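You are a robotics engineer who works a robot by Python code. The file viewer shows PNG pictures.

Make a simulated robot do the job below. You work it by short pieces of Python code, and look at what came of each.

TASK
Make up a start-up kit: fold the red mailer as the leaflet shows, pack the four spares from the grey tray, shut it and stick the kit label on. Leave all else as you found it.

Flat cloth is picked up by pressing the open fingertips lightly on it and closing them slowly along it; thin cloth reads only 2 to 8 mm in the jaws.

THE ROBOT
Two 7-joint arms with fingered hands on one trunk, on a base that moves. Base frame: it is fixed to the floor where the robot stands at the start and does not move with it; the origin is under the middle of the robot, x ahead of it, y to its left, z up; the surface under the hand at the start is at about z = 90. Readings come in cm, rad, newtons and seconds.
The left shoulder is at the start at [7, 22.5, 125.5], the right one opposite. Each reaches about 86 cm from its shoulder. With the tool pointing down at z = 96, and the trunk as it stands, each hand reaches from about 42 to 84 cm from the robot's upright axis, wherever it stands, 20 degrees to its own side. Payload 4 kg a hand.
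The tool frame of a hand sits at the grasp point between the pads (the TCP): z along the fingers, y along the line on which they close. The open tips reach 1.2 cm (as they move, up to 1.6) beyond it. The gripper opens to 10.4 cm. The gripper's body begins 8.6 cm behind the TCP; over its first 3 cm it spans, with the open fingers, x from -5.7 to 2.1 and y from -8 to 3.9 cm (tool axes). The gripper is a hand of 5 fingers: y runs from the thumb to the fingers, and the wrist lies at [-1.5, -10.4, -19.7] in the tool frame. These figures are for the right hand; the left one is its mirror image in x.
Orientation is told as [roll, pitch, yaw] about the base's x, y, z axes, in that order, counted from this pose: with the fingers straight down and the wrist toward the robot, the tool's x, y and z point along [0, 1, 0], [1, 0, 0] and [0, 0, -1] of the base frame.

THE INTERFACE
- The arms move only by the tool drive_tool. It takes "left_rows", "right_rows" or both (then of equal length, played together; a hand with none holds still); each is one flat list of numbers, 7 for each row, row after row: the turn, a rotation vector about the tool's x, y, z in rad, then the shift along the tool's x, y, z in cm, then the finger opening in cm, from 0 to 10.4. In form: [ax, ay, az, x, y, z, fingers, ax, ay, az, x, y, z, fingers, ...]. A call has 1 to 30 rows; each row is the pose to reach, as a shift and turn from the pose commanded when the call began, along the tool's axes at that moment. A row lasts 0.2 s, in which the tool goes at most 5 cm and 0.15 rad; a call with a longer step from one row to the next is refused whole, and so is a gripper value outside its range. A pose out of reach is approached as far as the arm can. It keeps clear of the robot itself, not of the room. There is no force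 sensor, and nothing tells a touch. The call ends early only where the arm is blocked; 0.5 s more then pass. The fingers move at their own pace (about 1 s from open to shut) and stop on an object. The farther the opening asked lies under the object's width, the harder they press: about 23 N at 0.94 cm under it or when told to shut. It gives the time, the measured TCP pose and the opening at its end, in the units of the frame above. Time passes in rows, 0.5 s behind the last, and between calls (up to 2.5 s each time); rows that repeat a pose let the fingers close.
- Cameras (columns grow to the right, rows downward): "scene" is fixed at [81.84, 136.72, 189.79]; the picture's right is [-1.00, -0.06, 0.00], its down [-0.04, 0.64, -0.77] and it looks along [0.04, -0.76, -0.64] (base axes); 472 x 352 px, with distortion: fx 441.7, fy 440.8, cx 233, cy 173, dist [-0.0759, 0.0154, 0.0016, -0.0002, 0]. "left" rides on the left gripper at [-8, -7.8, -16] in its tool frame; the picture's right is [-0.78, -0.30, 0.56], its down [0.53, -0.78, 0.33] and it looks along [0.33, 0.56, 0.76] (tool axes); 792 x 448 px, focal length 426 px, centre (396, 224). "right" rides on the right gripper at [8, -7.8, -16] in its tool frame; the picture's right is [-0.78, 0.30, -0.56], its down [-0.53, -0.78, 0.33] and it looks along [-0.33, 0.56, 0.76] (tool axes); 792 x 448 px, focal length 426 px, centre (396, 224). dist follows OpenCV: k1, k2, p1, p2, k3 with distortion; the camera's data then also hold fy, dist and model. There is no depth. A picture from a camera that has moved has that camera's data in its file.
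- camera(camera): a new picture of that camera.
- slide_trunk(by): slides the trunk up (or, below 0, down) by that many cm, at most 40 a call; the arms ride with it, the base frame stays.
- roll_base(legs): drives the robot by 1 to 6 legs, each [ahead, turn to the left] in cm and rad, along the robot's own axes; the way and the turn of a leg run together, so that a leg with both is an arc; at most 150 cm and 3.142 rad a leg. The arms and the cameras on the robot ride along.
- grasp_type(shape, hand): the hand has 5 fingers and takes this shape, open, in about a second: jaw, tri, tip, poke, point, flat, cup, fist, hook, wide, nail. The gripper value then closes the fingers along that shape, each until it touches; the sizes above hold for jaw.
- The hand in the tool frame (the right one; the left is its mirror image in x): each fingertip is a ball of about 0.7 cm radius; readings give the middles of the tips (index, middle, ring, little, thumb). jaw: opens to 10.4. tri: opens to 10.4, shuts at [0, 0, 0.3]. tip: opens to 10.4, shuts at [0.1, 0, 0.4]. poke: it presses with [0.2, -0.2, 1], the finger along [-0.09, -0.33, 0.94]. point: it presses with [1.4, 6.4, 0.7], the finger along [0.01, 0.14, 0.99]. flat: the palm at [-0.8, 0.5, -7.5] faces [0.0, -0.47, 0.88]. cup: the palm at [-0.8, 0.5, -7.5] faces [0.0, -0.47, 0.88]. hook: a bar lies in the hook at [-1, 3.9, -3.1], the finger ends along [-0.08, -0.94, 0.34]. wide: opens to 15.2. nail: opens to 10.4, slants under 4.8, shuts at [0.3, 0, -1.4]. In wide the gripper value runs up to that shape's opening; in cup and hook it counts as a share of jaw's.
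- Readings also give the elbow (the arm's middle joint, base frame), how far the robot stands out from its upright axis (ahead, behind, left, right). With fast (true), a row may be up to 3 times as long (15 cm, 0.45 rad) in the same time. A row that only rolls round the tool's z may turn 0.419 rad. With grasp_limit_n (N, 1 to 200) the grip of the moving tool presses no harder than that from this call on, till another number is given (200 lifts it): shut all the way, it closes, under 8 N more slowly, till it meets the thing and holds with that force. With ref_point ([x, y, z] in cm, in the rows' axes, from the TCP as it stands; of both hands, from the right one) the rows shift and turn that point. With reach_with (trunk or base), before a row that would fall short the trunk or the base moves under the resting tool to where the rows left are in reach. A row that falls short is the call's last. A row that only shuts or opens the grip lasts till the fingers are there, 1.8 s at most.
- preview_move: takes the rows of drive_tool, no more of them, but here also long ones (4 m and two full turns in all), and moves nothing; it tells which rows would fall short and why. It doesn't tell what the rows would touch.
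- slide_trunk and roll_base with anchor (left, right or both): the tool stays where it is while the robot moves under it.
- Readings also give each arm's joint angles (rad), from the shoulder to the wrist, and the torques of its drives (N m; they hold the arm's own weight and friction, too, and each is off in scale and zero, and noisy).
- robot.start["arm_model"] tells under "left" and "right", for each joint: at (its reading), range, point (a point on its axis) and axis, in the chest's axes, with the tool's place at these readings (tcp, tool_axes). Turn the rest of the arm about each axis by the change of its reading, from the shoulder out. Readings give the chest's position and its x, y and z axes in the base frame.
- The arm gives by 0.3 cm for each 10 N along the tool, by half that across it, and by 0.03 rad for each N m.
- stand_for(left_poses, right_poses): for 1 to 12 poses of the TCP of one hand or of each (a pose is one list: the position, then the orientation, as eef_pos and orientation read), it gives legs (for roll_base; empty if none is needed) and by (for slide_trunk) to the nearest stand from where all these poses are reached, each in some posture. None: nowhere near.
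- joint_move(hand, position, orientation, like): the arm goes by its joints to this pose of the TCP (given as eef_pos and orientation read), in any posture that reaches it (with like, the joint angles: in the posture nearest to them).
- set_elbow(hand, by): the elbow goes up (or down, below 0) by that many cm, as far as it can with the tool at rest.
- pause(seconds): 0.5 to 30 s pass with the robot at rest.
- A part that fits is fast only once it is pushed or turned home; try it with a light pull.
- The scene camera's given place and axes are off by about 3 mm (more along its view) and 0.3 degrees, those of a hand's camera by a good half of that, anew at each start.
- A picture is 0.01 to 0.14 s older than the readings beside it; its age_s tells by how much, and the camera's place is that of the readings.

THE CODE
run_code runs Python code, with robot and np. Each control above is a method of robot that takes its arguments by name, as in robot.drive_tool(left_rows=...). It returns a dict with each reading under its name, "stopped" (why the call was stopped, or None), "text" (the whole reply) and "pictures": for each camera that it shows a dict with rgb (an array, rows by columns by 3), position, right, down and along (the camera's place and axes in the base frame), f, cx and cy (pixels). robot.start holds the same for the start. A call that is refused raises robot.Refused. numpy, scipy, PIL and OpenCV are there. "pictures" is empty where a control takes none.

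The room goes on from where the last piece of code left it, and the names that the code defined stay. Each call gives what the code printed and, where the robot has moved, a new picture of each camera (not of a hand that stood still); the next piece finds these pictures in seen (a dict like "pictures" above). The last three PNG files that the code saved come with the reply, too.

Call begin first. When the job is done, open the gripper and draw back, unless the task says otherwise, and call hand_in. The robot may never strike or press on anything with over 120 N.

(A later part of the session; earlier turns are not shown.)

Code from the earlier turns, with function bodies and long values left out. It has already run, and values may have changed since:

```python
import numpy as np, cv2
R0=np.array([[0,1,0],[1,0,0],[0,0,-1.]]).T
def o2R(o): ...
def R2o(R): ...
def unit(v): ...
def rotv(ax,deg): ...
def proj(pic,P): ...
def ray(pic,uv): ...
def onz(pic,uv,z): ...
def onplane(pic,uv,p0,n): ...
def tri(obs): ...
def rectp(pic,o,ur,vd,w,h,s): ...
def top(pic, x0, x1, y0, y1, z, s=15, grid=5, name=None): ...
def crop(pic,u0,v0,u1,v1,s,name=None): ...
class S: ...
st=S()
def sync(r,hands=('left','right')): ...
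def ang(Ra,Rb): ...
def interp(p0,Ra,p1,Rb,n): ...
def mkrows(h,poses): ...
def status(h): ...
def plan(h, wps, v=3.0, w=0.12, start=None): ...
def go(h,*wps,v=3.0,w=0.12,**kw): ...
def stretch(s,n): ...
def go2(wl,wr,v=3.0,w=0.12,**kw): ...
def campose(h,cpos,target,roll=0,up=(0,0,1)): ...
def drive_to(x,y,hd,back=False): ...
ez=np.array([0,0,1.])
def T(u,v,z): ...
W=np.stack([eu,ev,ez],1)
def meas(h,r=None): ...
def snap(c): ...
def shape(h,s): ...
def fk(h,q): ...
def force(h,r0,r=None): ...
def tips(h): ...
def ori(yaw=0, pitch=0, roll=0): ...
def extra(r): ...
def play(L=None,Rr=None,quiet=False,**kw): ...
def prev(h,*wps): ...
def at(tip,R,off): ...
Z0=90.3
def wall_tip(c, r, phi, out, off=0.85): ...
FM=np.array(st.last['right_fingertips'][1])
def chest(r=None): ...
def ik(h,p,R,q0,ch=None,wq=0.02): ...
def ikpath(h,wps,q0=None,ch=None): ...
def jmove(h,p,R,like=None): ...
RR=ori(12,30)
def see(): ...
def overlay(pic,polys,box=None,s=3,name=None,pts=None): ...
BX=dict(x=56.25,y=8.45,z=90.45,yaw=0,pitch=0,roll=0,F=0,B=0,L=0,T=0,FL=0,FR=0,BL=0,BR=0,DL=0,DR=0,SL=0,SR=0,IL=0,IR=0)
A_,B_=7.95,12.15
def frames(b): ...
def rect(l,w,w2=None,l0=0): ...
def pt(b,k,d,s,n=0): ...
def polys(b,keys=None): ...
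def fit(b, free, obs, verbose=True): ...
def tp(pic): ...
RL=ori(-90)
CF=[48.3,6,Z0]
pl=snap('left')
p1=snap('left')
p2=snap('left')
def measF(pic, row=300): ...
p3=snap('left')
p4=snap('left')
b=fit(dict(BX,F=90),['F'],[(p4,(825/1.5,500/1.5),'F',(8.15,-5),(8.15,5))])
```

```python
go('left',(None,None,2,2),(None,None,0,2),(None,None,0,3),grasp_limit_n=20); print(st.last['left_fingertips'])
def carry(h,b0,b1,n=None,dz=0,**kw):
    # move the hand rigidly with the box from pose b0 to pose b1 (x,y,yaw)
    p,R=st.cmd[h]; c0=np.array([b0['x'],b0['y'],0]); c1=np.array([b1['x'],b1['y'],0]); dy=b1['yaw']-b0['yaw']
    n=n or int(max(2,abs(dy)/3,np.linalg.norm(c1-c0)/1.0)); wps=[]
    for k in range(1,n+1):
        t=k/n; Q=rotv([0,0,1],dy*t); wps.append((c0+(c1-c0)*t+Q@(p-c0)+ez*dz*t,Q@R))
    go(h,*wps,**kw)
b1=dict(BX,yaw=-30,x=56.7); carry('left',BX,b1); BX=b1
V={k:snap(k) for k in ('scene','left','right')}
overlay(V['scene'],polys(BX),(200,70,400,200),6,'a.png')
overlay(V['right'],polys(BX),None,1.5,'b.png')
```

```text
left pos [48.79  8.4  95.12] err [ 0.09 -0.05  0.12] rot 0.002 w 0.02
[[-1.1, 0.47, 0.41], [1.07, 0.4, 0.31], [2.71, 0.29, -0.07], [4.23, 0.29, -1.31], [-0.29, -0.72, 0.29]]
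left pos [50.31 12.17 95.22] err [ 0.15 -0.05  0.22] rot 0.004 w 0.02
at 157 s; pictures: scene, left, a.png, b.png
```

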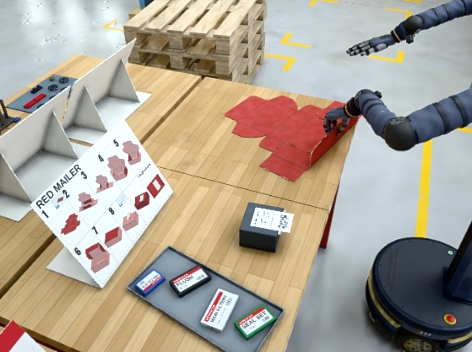

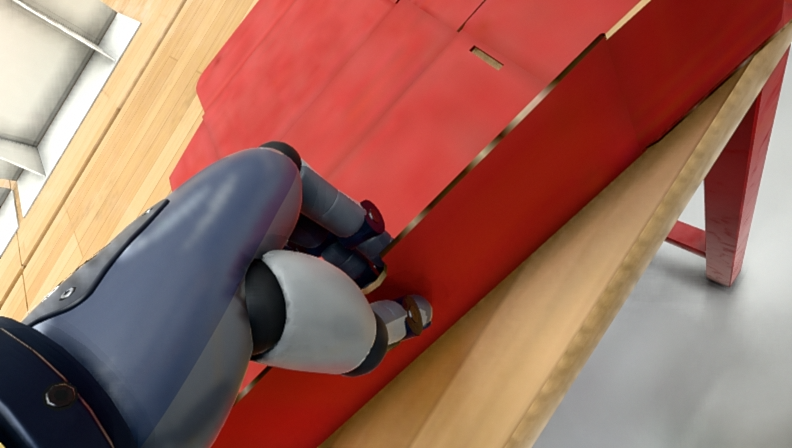

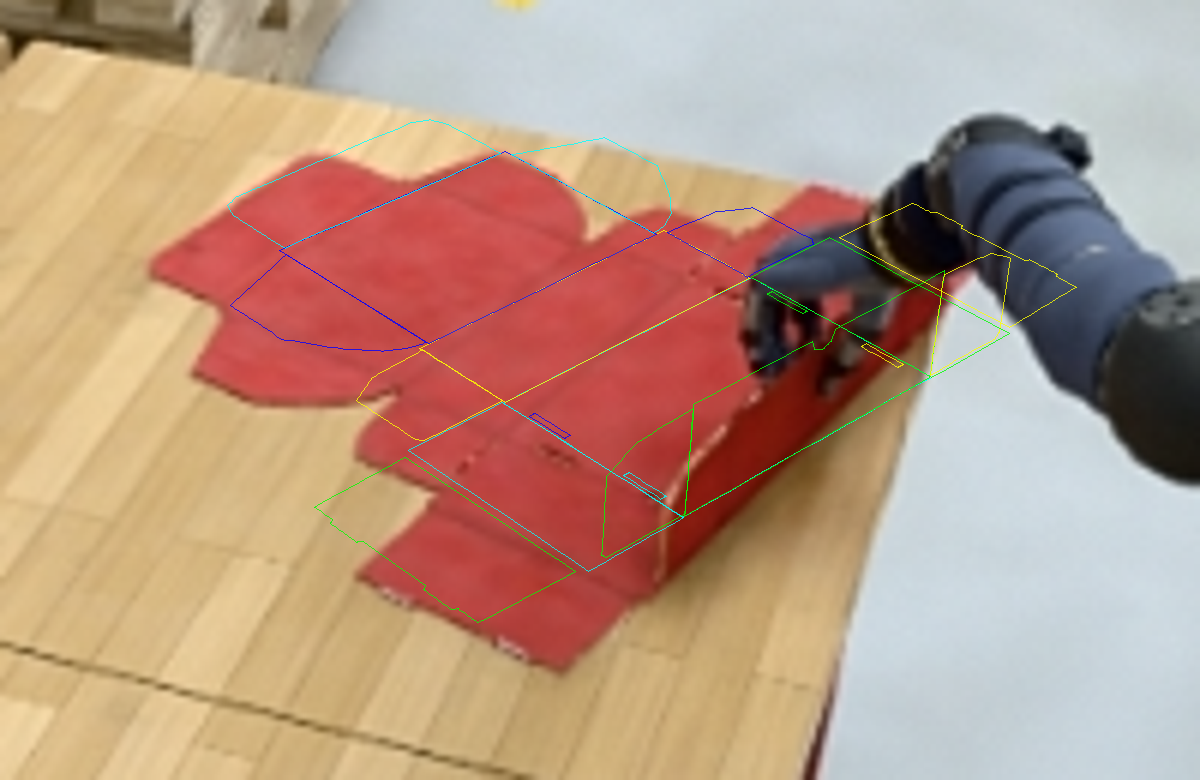

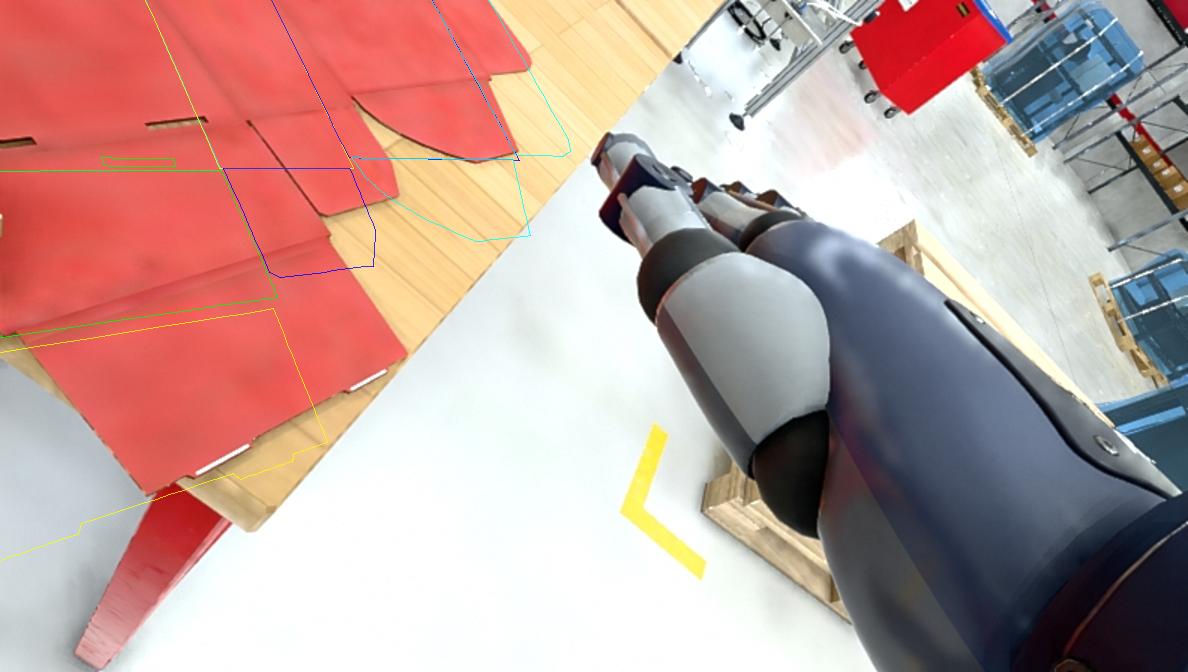

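```python
b1=dict(BX,yaw=-80,x=56,y=14); carry('left',BX,b1); BX=b1
V={k:snap(k) for k in ('scene','left','right')}
top(V['scene'],25,95,-35,50,90.45,s=12,name='a.png')
top(V['right'],25,95,-35,50,90.45,s=12,name='b.png')
```

```text
left pos [54.69 21.4  95.2 ] err [ 0.   -0.03  0.2 ] rot 0.004 w 0.02
at 161 s; pictures: scene, left, a.png, b.png
```

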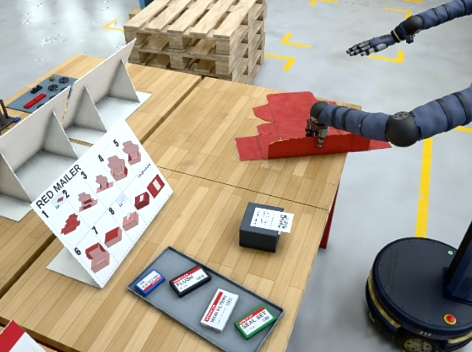

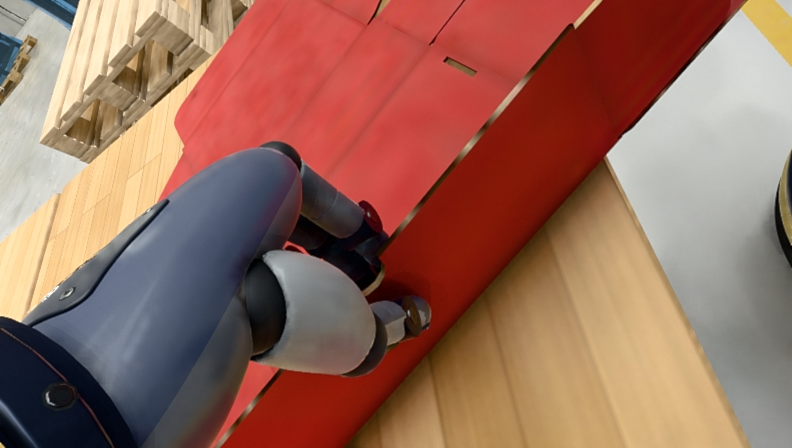

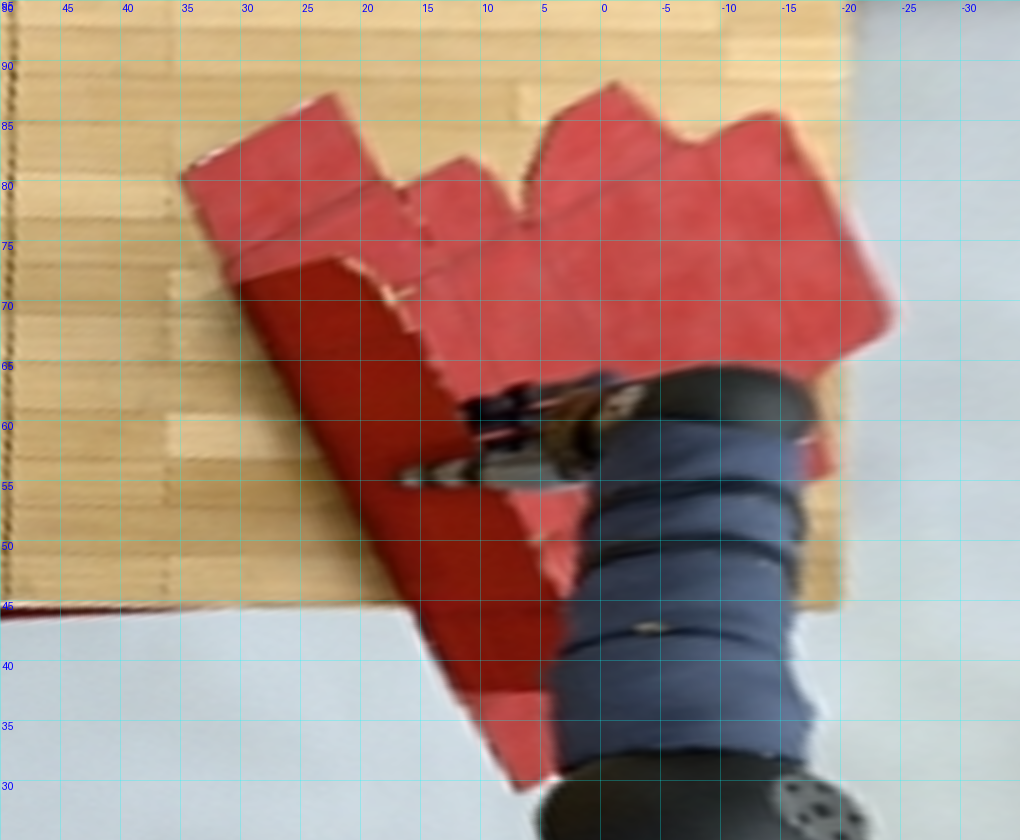

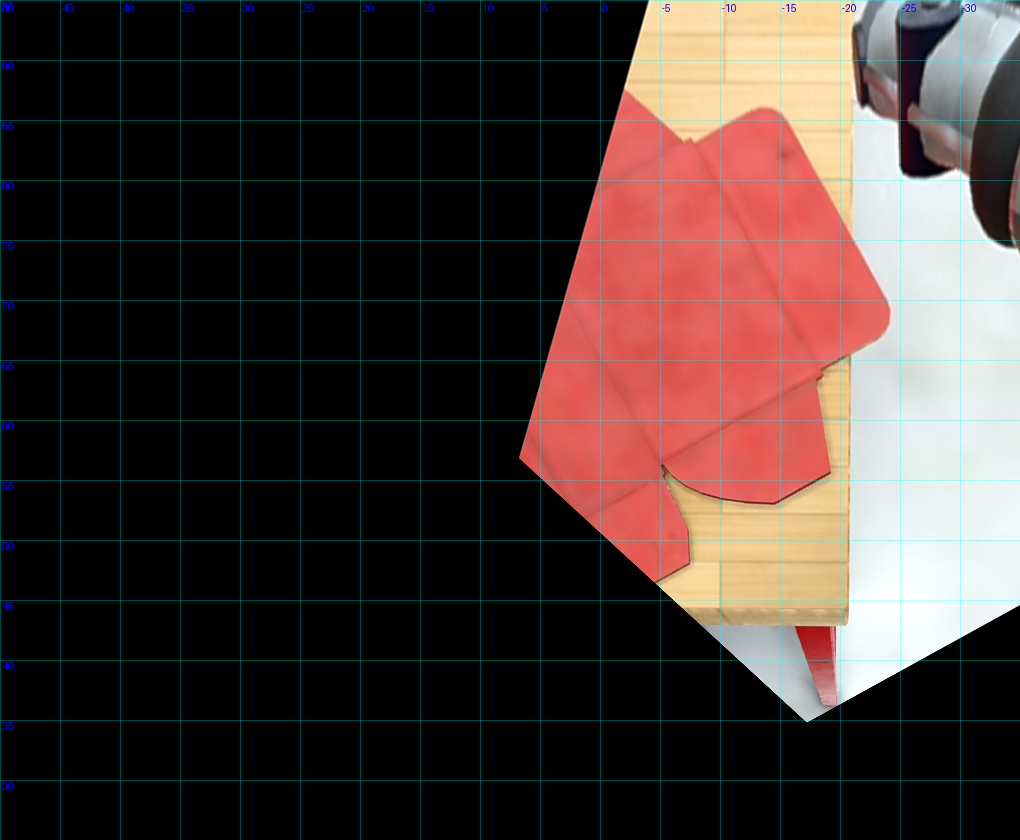

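```python
print(prev('left',([56,22,95],ori(-95)),([56,22,95],ori(-110))))
go('left',([56,22.5,95],ori(-108),None,12))
V={k:snap(k) for k in ('scene','left','right')}
top(V['scene'],25,95,-35,50,90.45,s=12,name='a.png')
top(V['right'],25,95,-35,50,90.45,s=12,name='b.png')
```

```text
every row is in reach
left pos [56.14 22.46 95.27] err [ 0.14 -0.04  0.27] rot 0.004 w 0.02
at 164 s; pictures: scene, left, a.png, b.png
```

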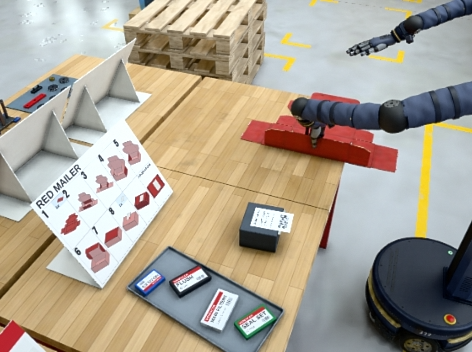

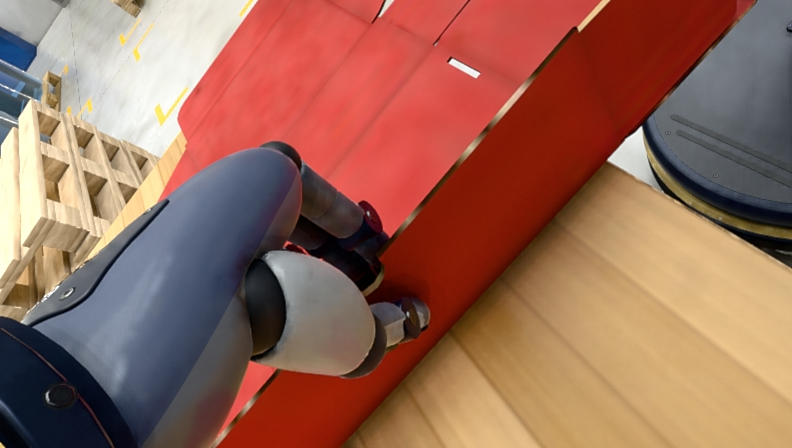

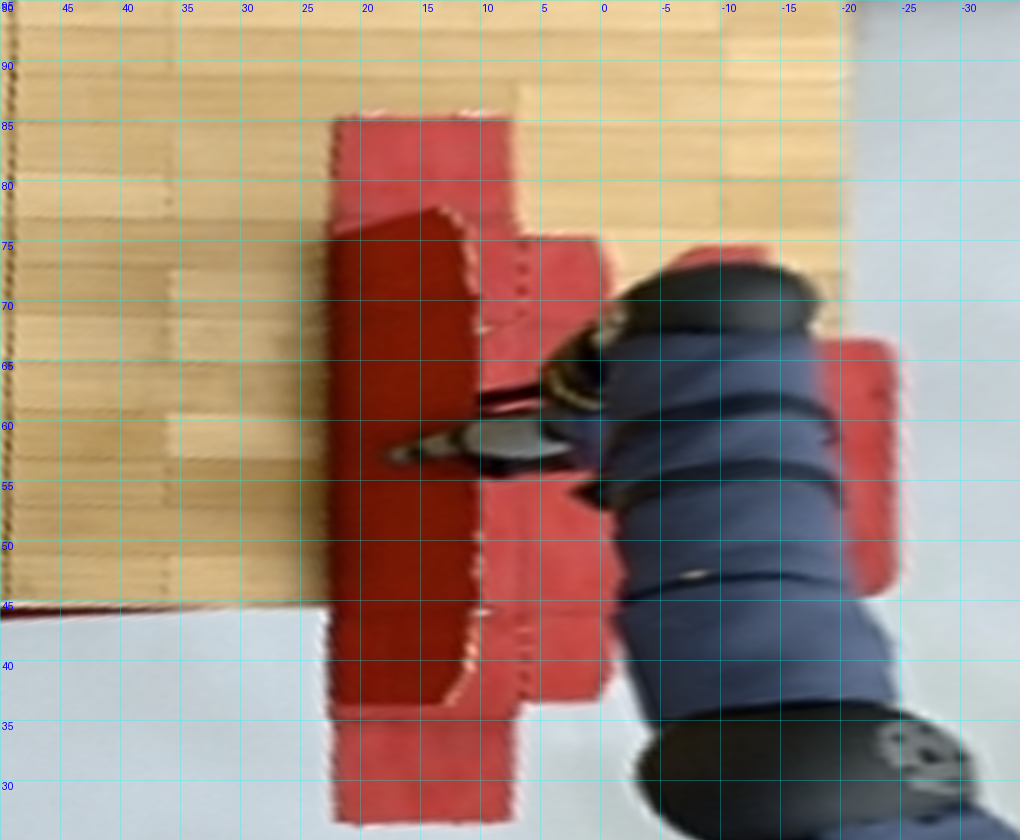

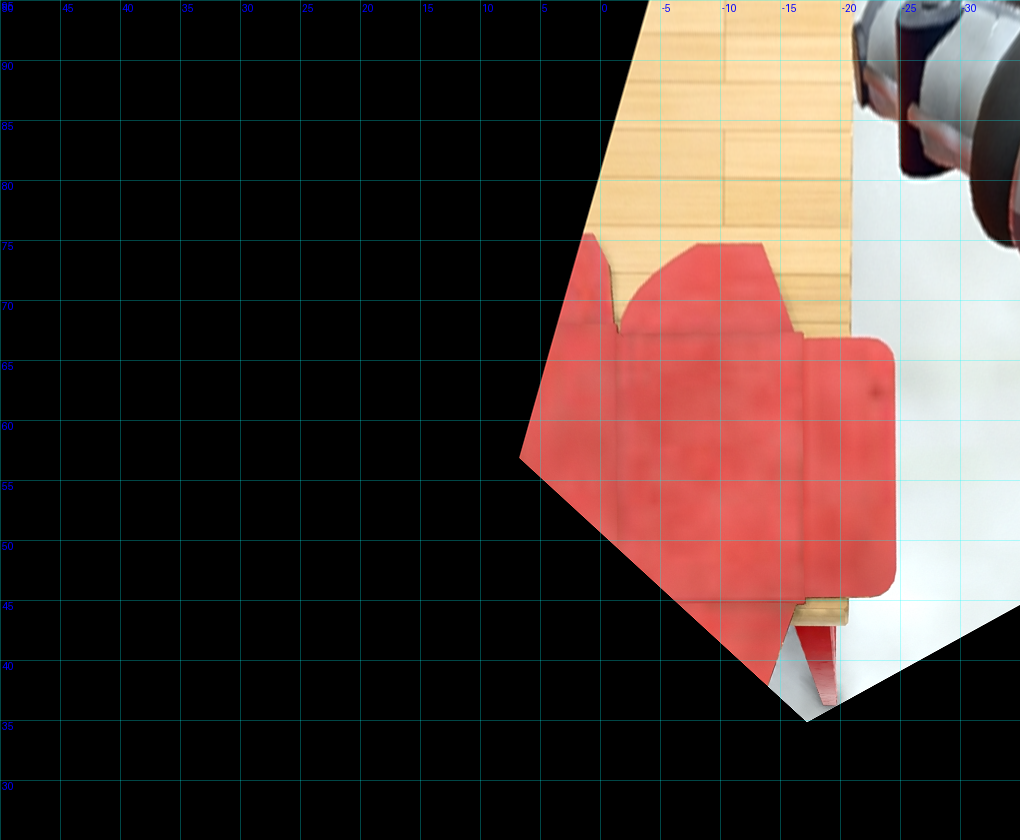

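```python
BX.update(x=56.0,y=14.8,yaw=-90)
go('left',(None,ori(-98),1.5,4),([56,22.3,95],ori(-90),6,4),([55.5,21.8,94],ori(-90,-3),10.4,4),grasp_limit_n=200)
r0=st.last
go('left',([55.5,21.8,90.7],ori(-90,-3)),v=1); print(np.round(force('left',r0),1),np.round(tips('left'),1))
FI=np.array([1.14,9.24,-1.97])
Ra=ori(15,42)
wps=[(at([34,-14,100],ori(10,30),FI),ori(10,30)),(at([32,-8,86.5],Ra,FI),Ra),(at([41.3,-8,86.5],Ra,FI),Ra),(at([41.3,-8,93.8],Ra,FI),Ra),(at([50,-7.5,94.5],Ra,FI),Ra)]
CB=np.array([53,6.85,Z0])
arc=[(20,15,25,40),(30,14,40,37),(45,13,55,35),(60,11,55,35),(75,8,55,35),(90,6.3,55,35),(105,6,55,35),(122,6,55,35)]
wa=[(at(wall_tip(CB,r,f,[-0,-1,0]),ori(yw,pi),FI),ori(yw,pi)) for f,r,yw,pi in arc]
print(prev('right',*wps,*wa))
```

```text
left pos [55.56 21.86 94.12] err [0.06 0.06 0.12] rot 0.003 w 9.47
left pos [55.54 21.77 91.59] err [ 0.04 -0.03  0.89] rot 0.018 w 9.42
[ 0.4  1.1 11.8] [[54.9 15.9 91.1]
 [56.7 16.  91.1]
 [58.4 15.8 91.3]
 [59.8 16.  93.3]
 [55.5 27.7 91.7]]
every row is in reach
at 168 s; pictures: scene, left
```

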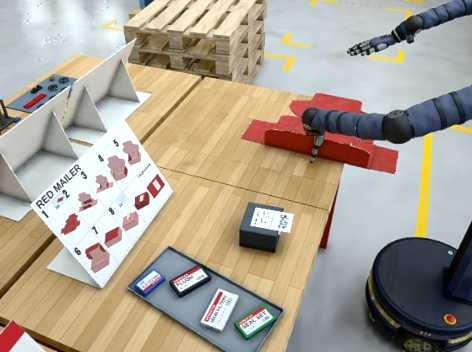

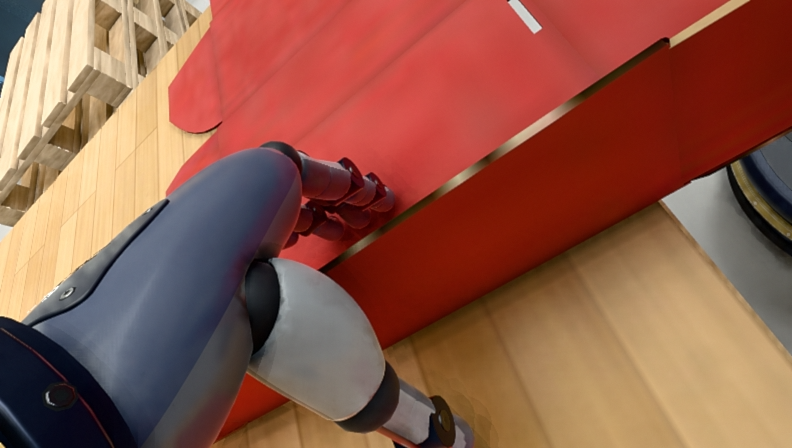

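```python
go('right',*wps[:3]); go('right',*wps[3:],v=1); print(np.round(tips('right'),1))
s1=snap('scene')
go('right',*wa[:2],v=1,w=0.06); print(status('left'))
crop(s1,220,50,430,200,5,'a.png'); crop(snap('scene'),220,50,430,200,5,'b.png')
```

```text
right pos [ 36.22 -10.45  78.86] err [-0.02  0.08  0.01] rot 0.004 w 0.00
right pos [ 44.82 -10.11  86.83] err [-0.11 -0.07 -0.02] rot 0.006 w 0.00
[[ 49.9  -7.6  94.4]
 [ 51.3  -9.4  95.4]
 [ 51.2 -11.8  95.2]
 [ 49.3 -14.6  94.6]
 [ 44.8  -6.   94.1]]
right pos [ 49.03 -10.65  89.08] err [ 0.04 -0.1  -0.35] rot 0.004 w 0.00
left pos [55.95 21.71 91.61] err [ 0.45 -0.09  0.91] rot 0.029 w 9.53
at 181 s; pictures: scene, right, a.png, b.png
```

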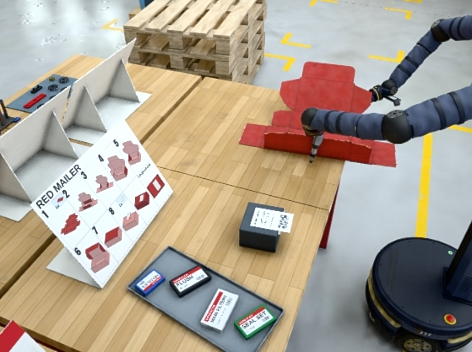

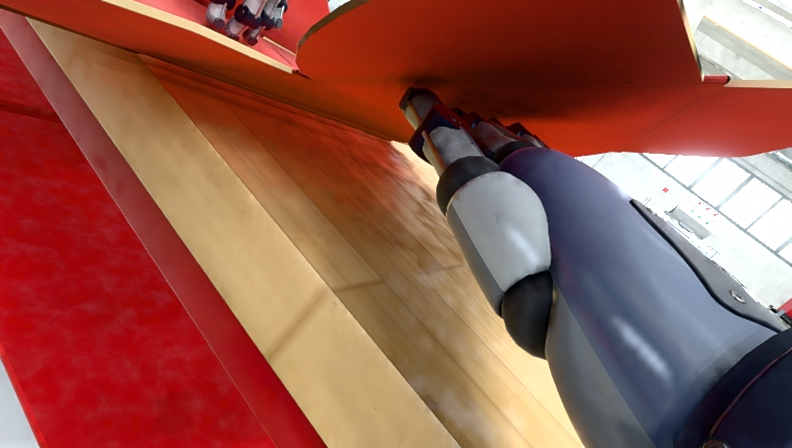

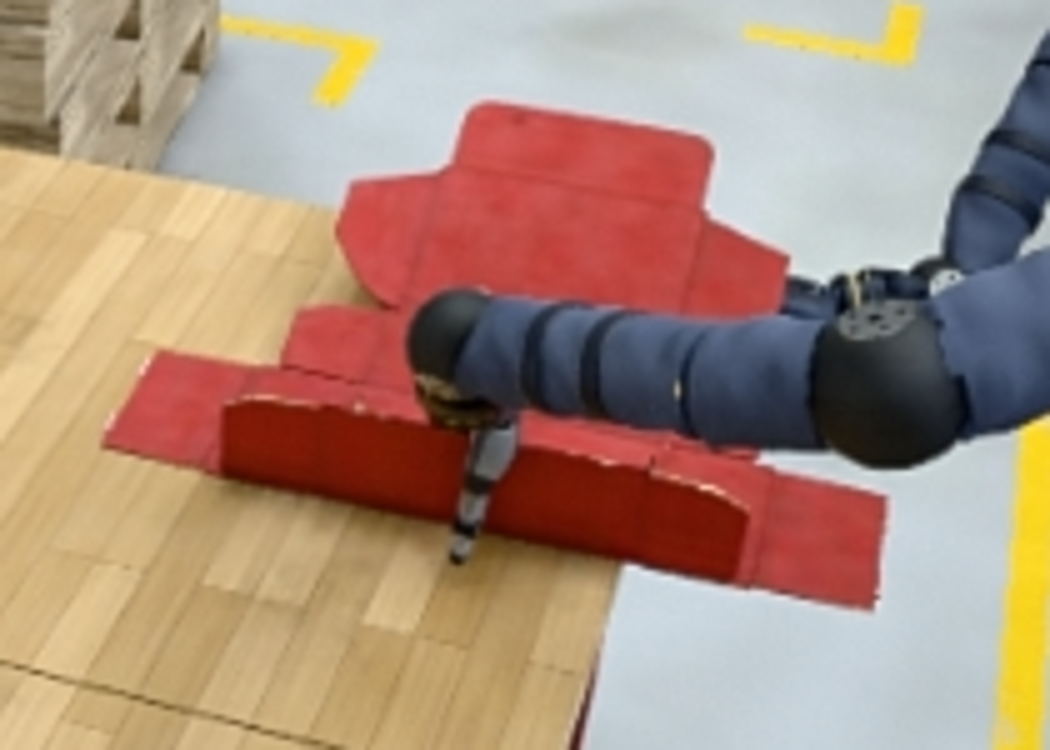

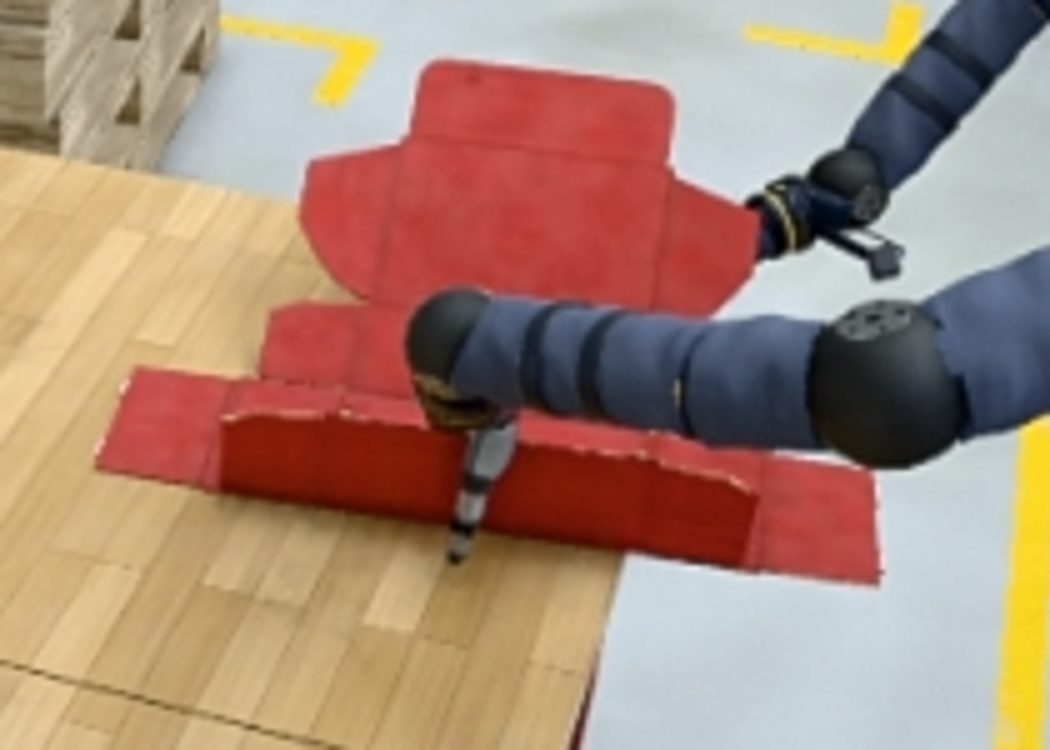

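```python
sc=snap('scene'); pl=snap('left')
def cp(u,v,box,s): return (u/s+box[0]-0.5,v/s+box[1]-0.5)
bx=(220,50)
obs=[(sc,cp(95,468,bx,5),'IL',7.9,-7.3),(sc,cp(135,368,bx,5),'IL',7.9,7.3),(sc,cp(879,584,bx,5),'IR',7.9,-7.3),(sc,cp(877,471,bx,5),'IR',7.9,7.3),
(sc,cp(410,138,bx,5),'L',15.4,11.15),(sc,cp(672,168,bx,5),'L',15.4,-11.15),(sc,cp(372,300,bx,5),'L',0,11.15),(sc,cp(220,488,bx,5),'FL',7.4,0.4),(sc,cp(750,568,bx,5),'FR',7.4,0.4)]
BX=fit(dict(BX,B=30,L=5),['x','y','yaw','B','L','SR'],obs)
overlay(sc,polys(BX),(220,50,430,200),5,'a.png'); overlay(pl,polys(BX),None,1.5,'b.png')
```

```text
{'x': 56.22, 'y': 14.92, 'yaw': -83.42, 'B': 38.24, 'L': -6.33, 'SR': 0.65} res [ 0.6  0.6  1.   0.3 -0.1  0.  -0.9 -0.3 -0.9 -0.2  0.8  0.3  0.7  0.
  0.2  0.3 -1.3 -0.3]
at 183 s; pictures: a.png, b.png
```

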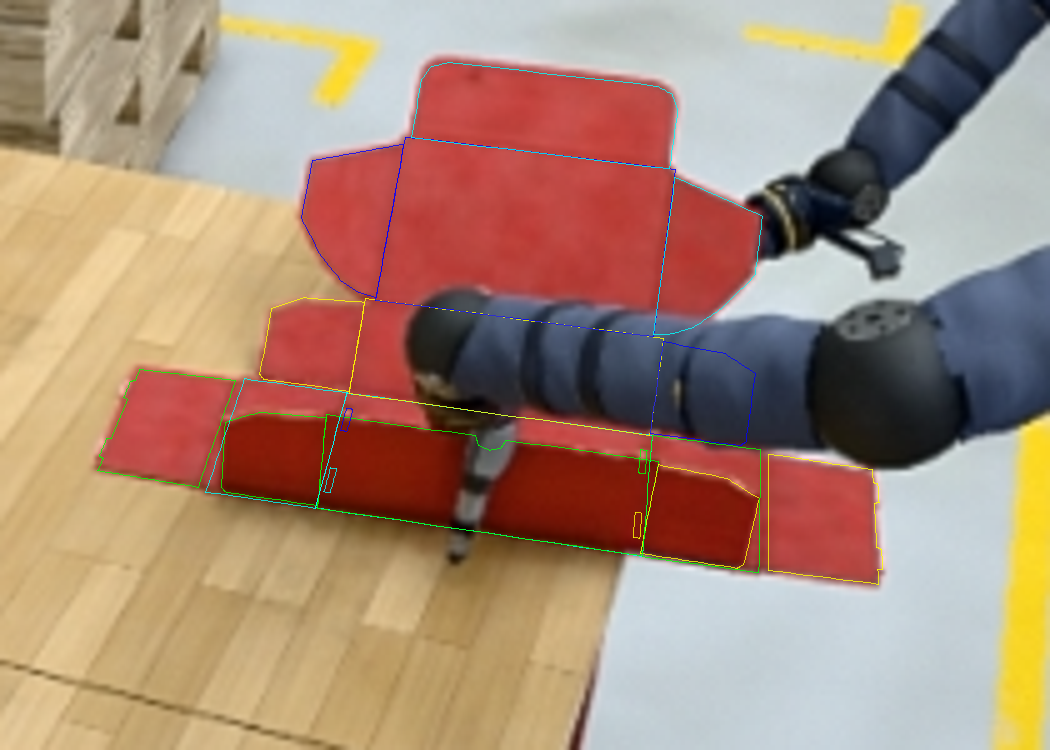

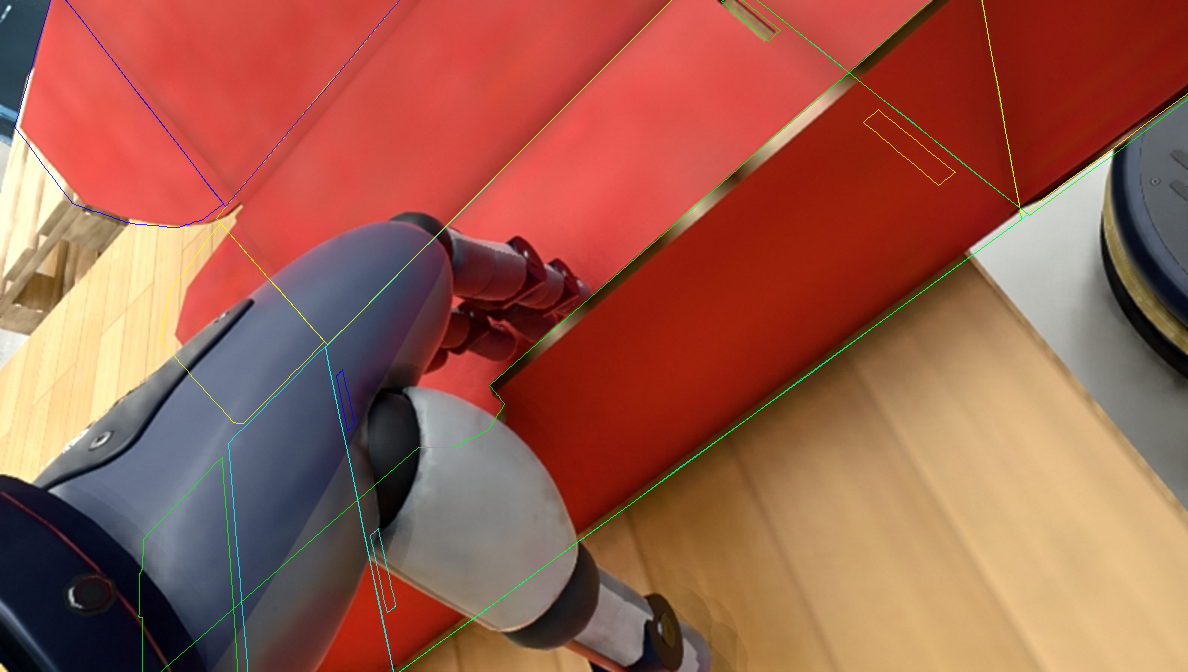

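```python
def axes(b):
    a=np.radians(b['yaw']); return np.array([b['x'],b['y'],Z0]),np.array([np.cos(a),np.sin(a),0]),np.array([-np.sin(a),np.cos(a),0])
o,X,Y=axes(BX)
def bw(f,r,Yo,yw,pi): 
    R=ori(yw,pi); return (at(wall_tip(o+A_*X+Yo*Y,r,f,X),R,FI),R)
go('right',bw(40,13,-5.3,50,36),bw(50,11.5,-5,58,35),bw(60,10,-4.5,60,35),bw(70,8,-4,60,35),bw(80,6.8,-3.5,60,35),bw(90,6.3,-3,60,35),v=1,w=0.06)
print(status('left'),np.round(force('left',r0),1))
sc=snap('scene'); pl=snap('left'); b=dict(BX,B=85,L=0)
overlay(sc,polys(b),(220,40,430,200),5,'a.png'); overlay(pl,polys(b),None,1.5,'b.png')
```

```text
NOTE None ['right hand out of reach, approached as far as the arm can: row 2 (row 2: joint 3, 7 at its end (1 is at the shoulder); short by 0.6 cm and 0.052 rad)'] ['right']
right pos [ 49.32 -10.17  89.92] err [-2.7  -9.86  0.23] rot 0.293 w 9.60
Traceback (most recent call last):
  File "code36", line 7, in <module>
    go('right',bw(40,13,-5.3,50,36),bw(50,11.5,-5,58,35),bw(60,10,-4.5,60,35),bw(70,8,-4,60,35),bw(80,6.8,-3.5,60,35),bw(90,6.3,-3,60,35),v=1,w=0.06)
    ~~^^^^^^^^^^^^^^^^^^^^^^^^^^^^^^^^^^^^^^^^^^^^^^^^^^^^^^^^^^^^^^^^^^^^^^^^^^^^^^^^^^^^^^^^^^^^^^^^^^^^^^^^^^^^^^^^^^^^^^^^^^^^^^^^^^^^^^^^^^^^^^^
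  File "code15", line 20, in play
    sync(r,list(seq) if r['stopped'] else far); raise RuntimeError('move fell short')
                                                ^^^^^^^^^^^^^^^^^^^^^^^^^^^^^^^^^^^^^
RuntimeError: move fell short
at 186 s; pictures: scene, right
```

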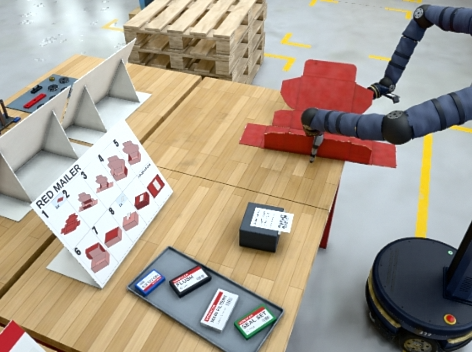

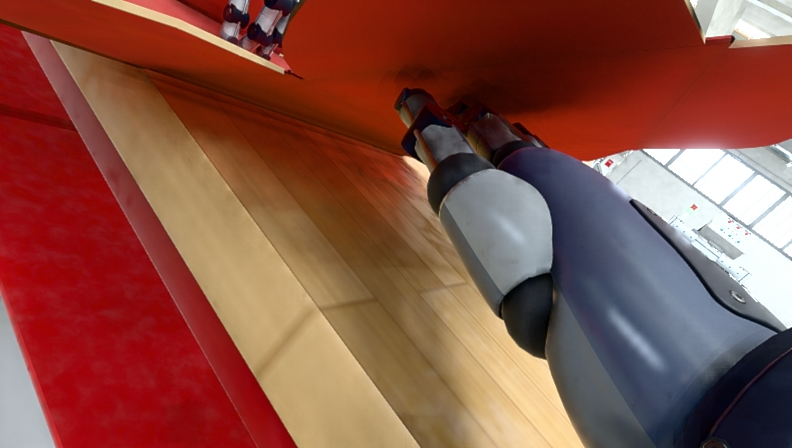

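```python
print(st.last['right_joint angles'],np.round(W.T@st.last['right_elbow']),chest()[0])
path=[meas('right'),bw(40,13,-5.3,50,36),bw(50,11.5,-5,58,35),bw(70,8,-4,60,35),bw(90,6.3,-3,60,35),bw(122,6,-3,60,35)]
ikpath('right',path)
print(); ikpath('right',path,np.array([0.3,0.6,-1.2,1.5,-0.7,-0.9,1.5]))
```

```text
[1.349, 0.747, -2.559, 1.499, -1.506, -0.859, 3.014] [ 27. -35. 128.] [ -3.88233447   9.50551309 134.82      ]
[ 1.23  0.85 -2.33  1.51 -1.64 -0.72  3.  ] 0.06 0.004 elbow [ 24. -37. 126.]
[ 1.39  0.76 -2.55  1.53 -1.58 -0.79  3.  ] 1.0 0.056 elbow [ 27. -35. 129.]
[ 1.44  0.71 -2.57  1.55 -1.62 -0.75  3.  ] 1.96 0.111 elbow [ 28. -34. 130.]
[ 1.41  0.59 -2.55  1.49 -1.58 -0.75  3.  ] 1.79 0.101 elbow [ 30. -31. 129.]
[ 1.35  0.55 -2.47  1.44 -1.57 -0.7   3.  ] 1.62 0.091 elbow [ 31. -29. 127.]
[ 1.3   0.5  -2.41  1.4  -1.57 -0.66  3.  ] 1.19 0.066 elbow [ 31. -28. 126.]

[ 0.21  0.81 -0.73  1.5  -0.54  0.3   1.24] 0.0 0.0 elbow [  9. -36. 112.]
[ 0.33  0.84 -0.83  1.45 -0.57  0.42  1.31] 0.0 0.0 elbow [ 12. -37. 113.]
[ 0.47  0.81 -0.93  1.37 -0.63  0.54  1.37] 0.0 0.0 elbow [ 15. -36. 114.]
[ 0.53  0.72 -0.99  1.33 -0.67  0.51  1.39] 0.0 0.0 elbow [ 17. -34. 113.]
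[ 0.55  0.65 -1.02  1.28 -0.69  0.48  1.39] 0.0 0.0 elbow [ 18. -32. 112.]
[ 0.55  0.59 -1.06  1.28 -0.71  0.42  1.39] 0.0 0.0 elbow [ 19. -30. 111.]
at 186 s; pictures: none, as the robot has not moved
```

```python
def bw(f,r,Yo,yw,pi,ro=0):
    R=rotv([0,0,1],yw)@rotv([1,0,0],ro)@rotv([0,1,0],-pi)@R0; return (at(wall_tip(o+A_*X+Yo*Y,r,f,X),R,FI),R)
for yw,pi,ro in ((45,37,0),(50,37,10),(50,37,-10),(55,35,15),(55,35,-15)):
    path=[bw(38,13.5,-5.3,44,37,ro*.7),bw(50,11.5,-5,yw,pi,ro),bw(70,8,-4,yw,pi,ro),bw(90,6.3,-3,yw,pi,ro),bw(122,6,-3,yw,pi,ro)]
    print(yw,pi,ro,prev('right',*path))
```

```text
45 37 0 every row is in reach
50 37 10 right hand would fall short: row 1, 2, 3, 4, 5 (row 1: joint 3, 7 at its end (1 is at the shoulder); short by 1.1 cm and 0.105 rad; another posture of the arm reaches the last pose; with reach_with the robot looks for a place from which the rows are in reach)
50 37 -10 every row is in reach
55 35 15 right hand would fall short: row 1, 2, 3, 4, 5 (row 1: joint 3, 7 at its end (1 is at the shoulder); short by 1.4 cm and 0.175 rad; another posture of the arm reaches the last pose; with reach_with the robot looks for a place from which the rows are in reach)
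55 35 -15 every row is in reach
at 189 s; pictures: scene
```

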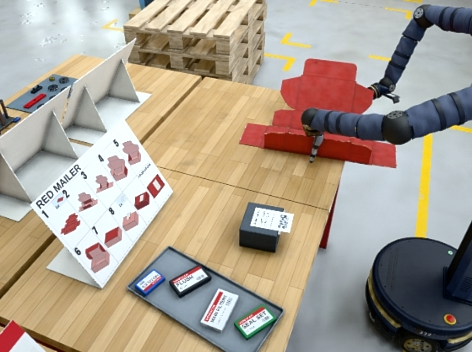

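```python
H=(52,35,-14)
go('right',bw(38,13.5,-5.3,44,37,-10),bw(50,11.5,-5,*H),bw(60,10,-4.5,*H),bw(70,8,-4,*H),bw(80,6.8,-3.5,*H),bw(90,6.3,-3,*H),v=1,w=0.06)
print(status('left'),np.round(force('left',r0),1),st.last['right_joint angles'])
sc=snap('scene'); pl=snap('left'); b=dict(BX,B=85,L=0)
overlay(sc,polys(b),(220,40,430,200),5,'a.png'); overlay(pl,polys(b),None,1.5,'b.png')
```

```text
right pos [52.26 -0.74 90.49] err [-0.21  0.21  0.32] rot 0.025 w 0.01
left pos [55.72 21.73 91.6 ] err [ 0.22 -0.07  0.9 ] rot 0.025 w 9.49 [ 2.   2.3 13.4] [1.171, 0.686, -2.147, 1.466, -1.574, -0.562, 2.648]
at 194 s; pictures: scene, right, a.png, b.png
```

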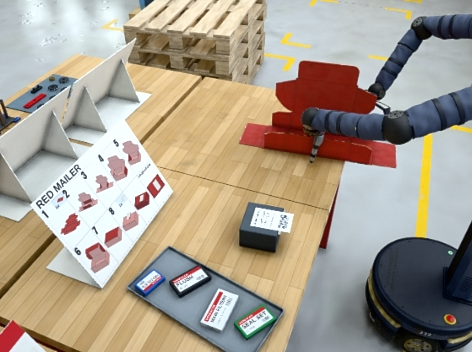

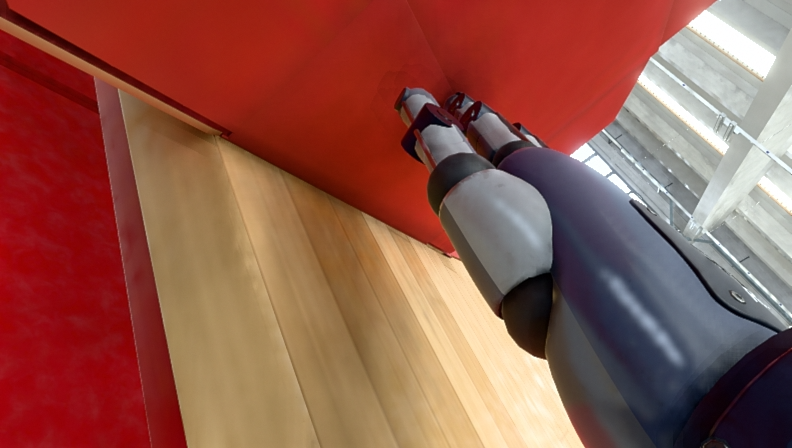

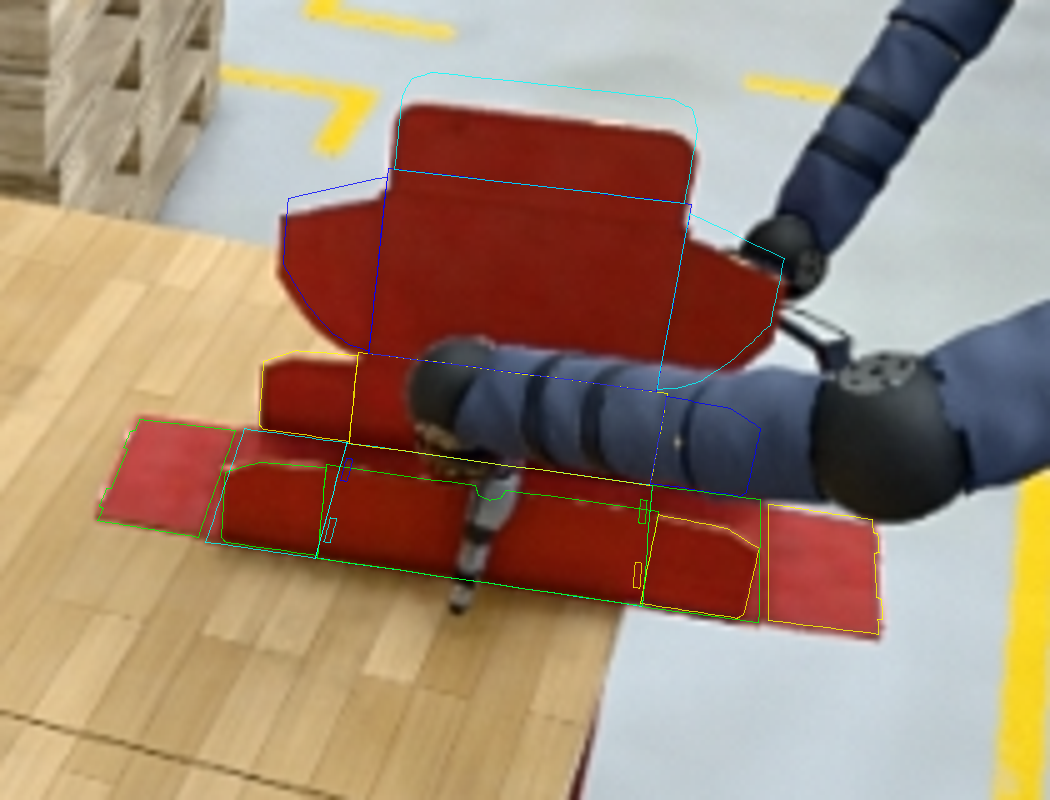

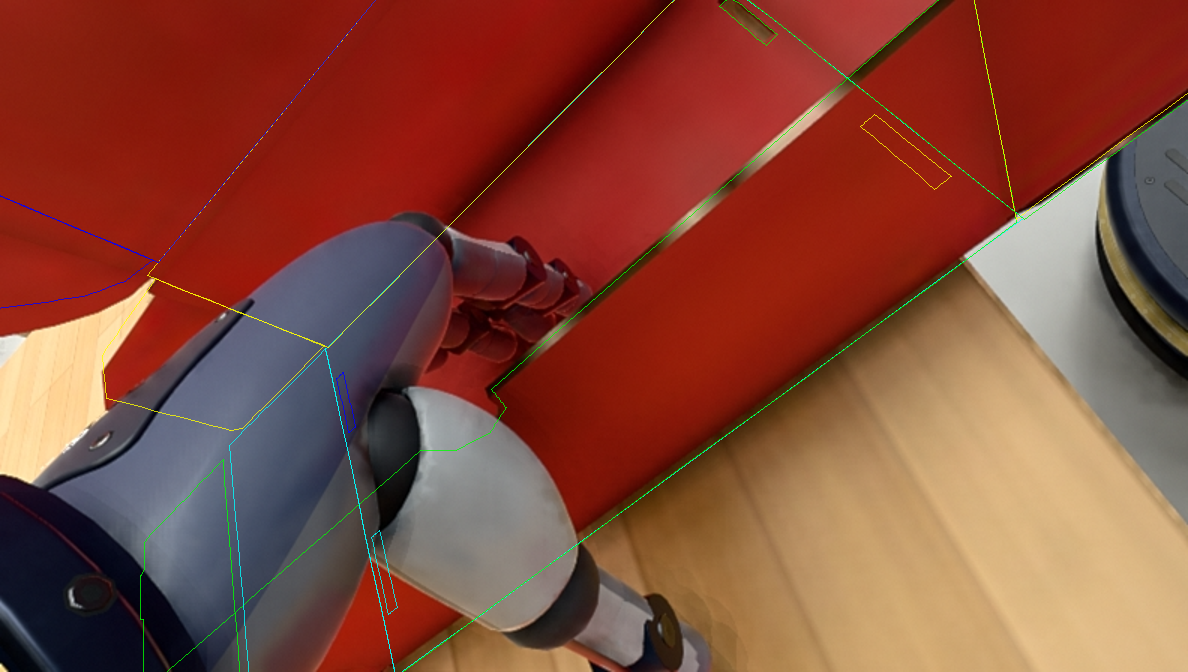

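```python
go('right',bw(100,5.7,-3,*H),bw(108,5.5,-3,*H),bw(115,5.4,-3,*H),v=0.7,w=0.06)
sc=snap('scene'); pl=snap('left'); b=dict(BX,B=116,L=5)
overlay(sc,polys(b),(220,40,430,200),5,'a.png'); overlay(pl,polys(b),None,1.5,'b.png')
robot.pause(seconds=5)
go('right',bw(100,5.7,-3,*H),bw(85,6,-3,*H),bw(60,6.5,-3,*H),v=0.7,w=0.06)
robot.pause(seconds=1)
sc=snap('scene'); pl=snap('left'); b=dict(BX,B=90,L=0)
overlay(sc,polys(b),(220,40,430,200),5,'c.png')
```

```text
right pos [51.93  1.77 89.62] err [-0.27  0.38  0.5 ] rot 0.026 w 0.01
right pos [52.45 -3.84 90.25] err [-0.38  0.23  1.18] rot 0.061 w 0.01
at 208 s; pictures: scene, right, a.png, b.png, c.png
```

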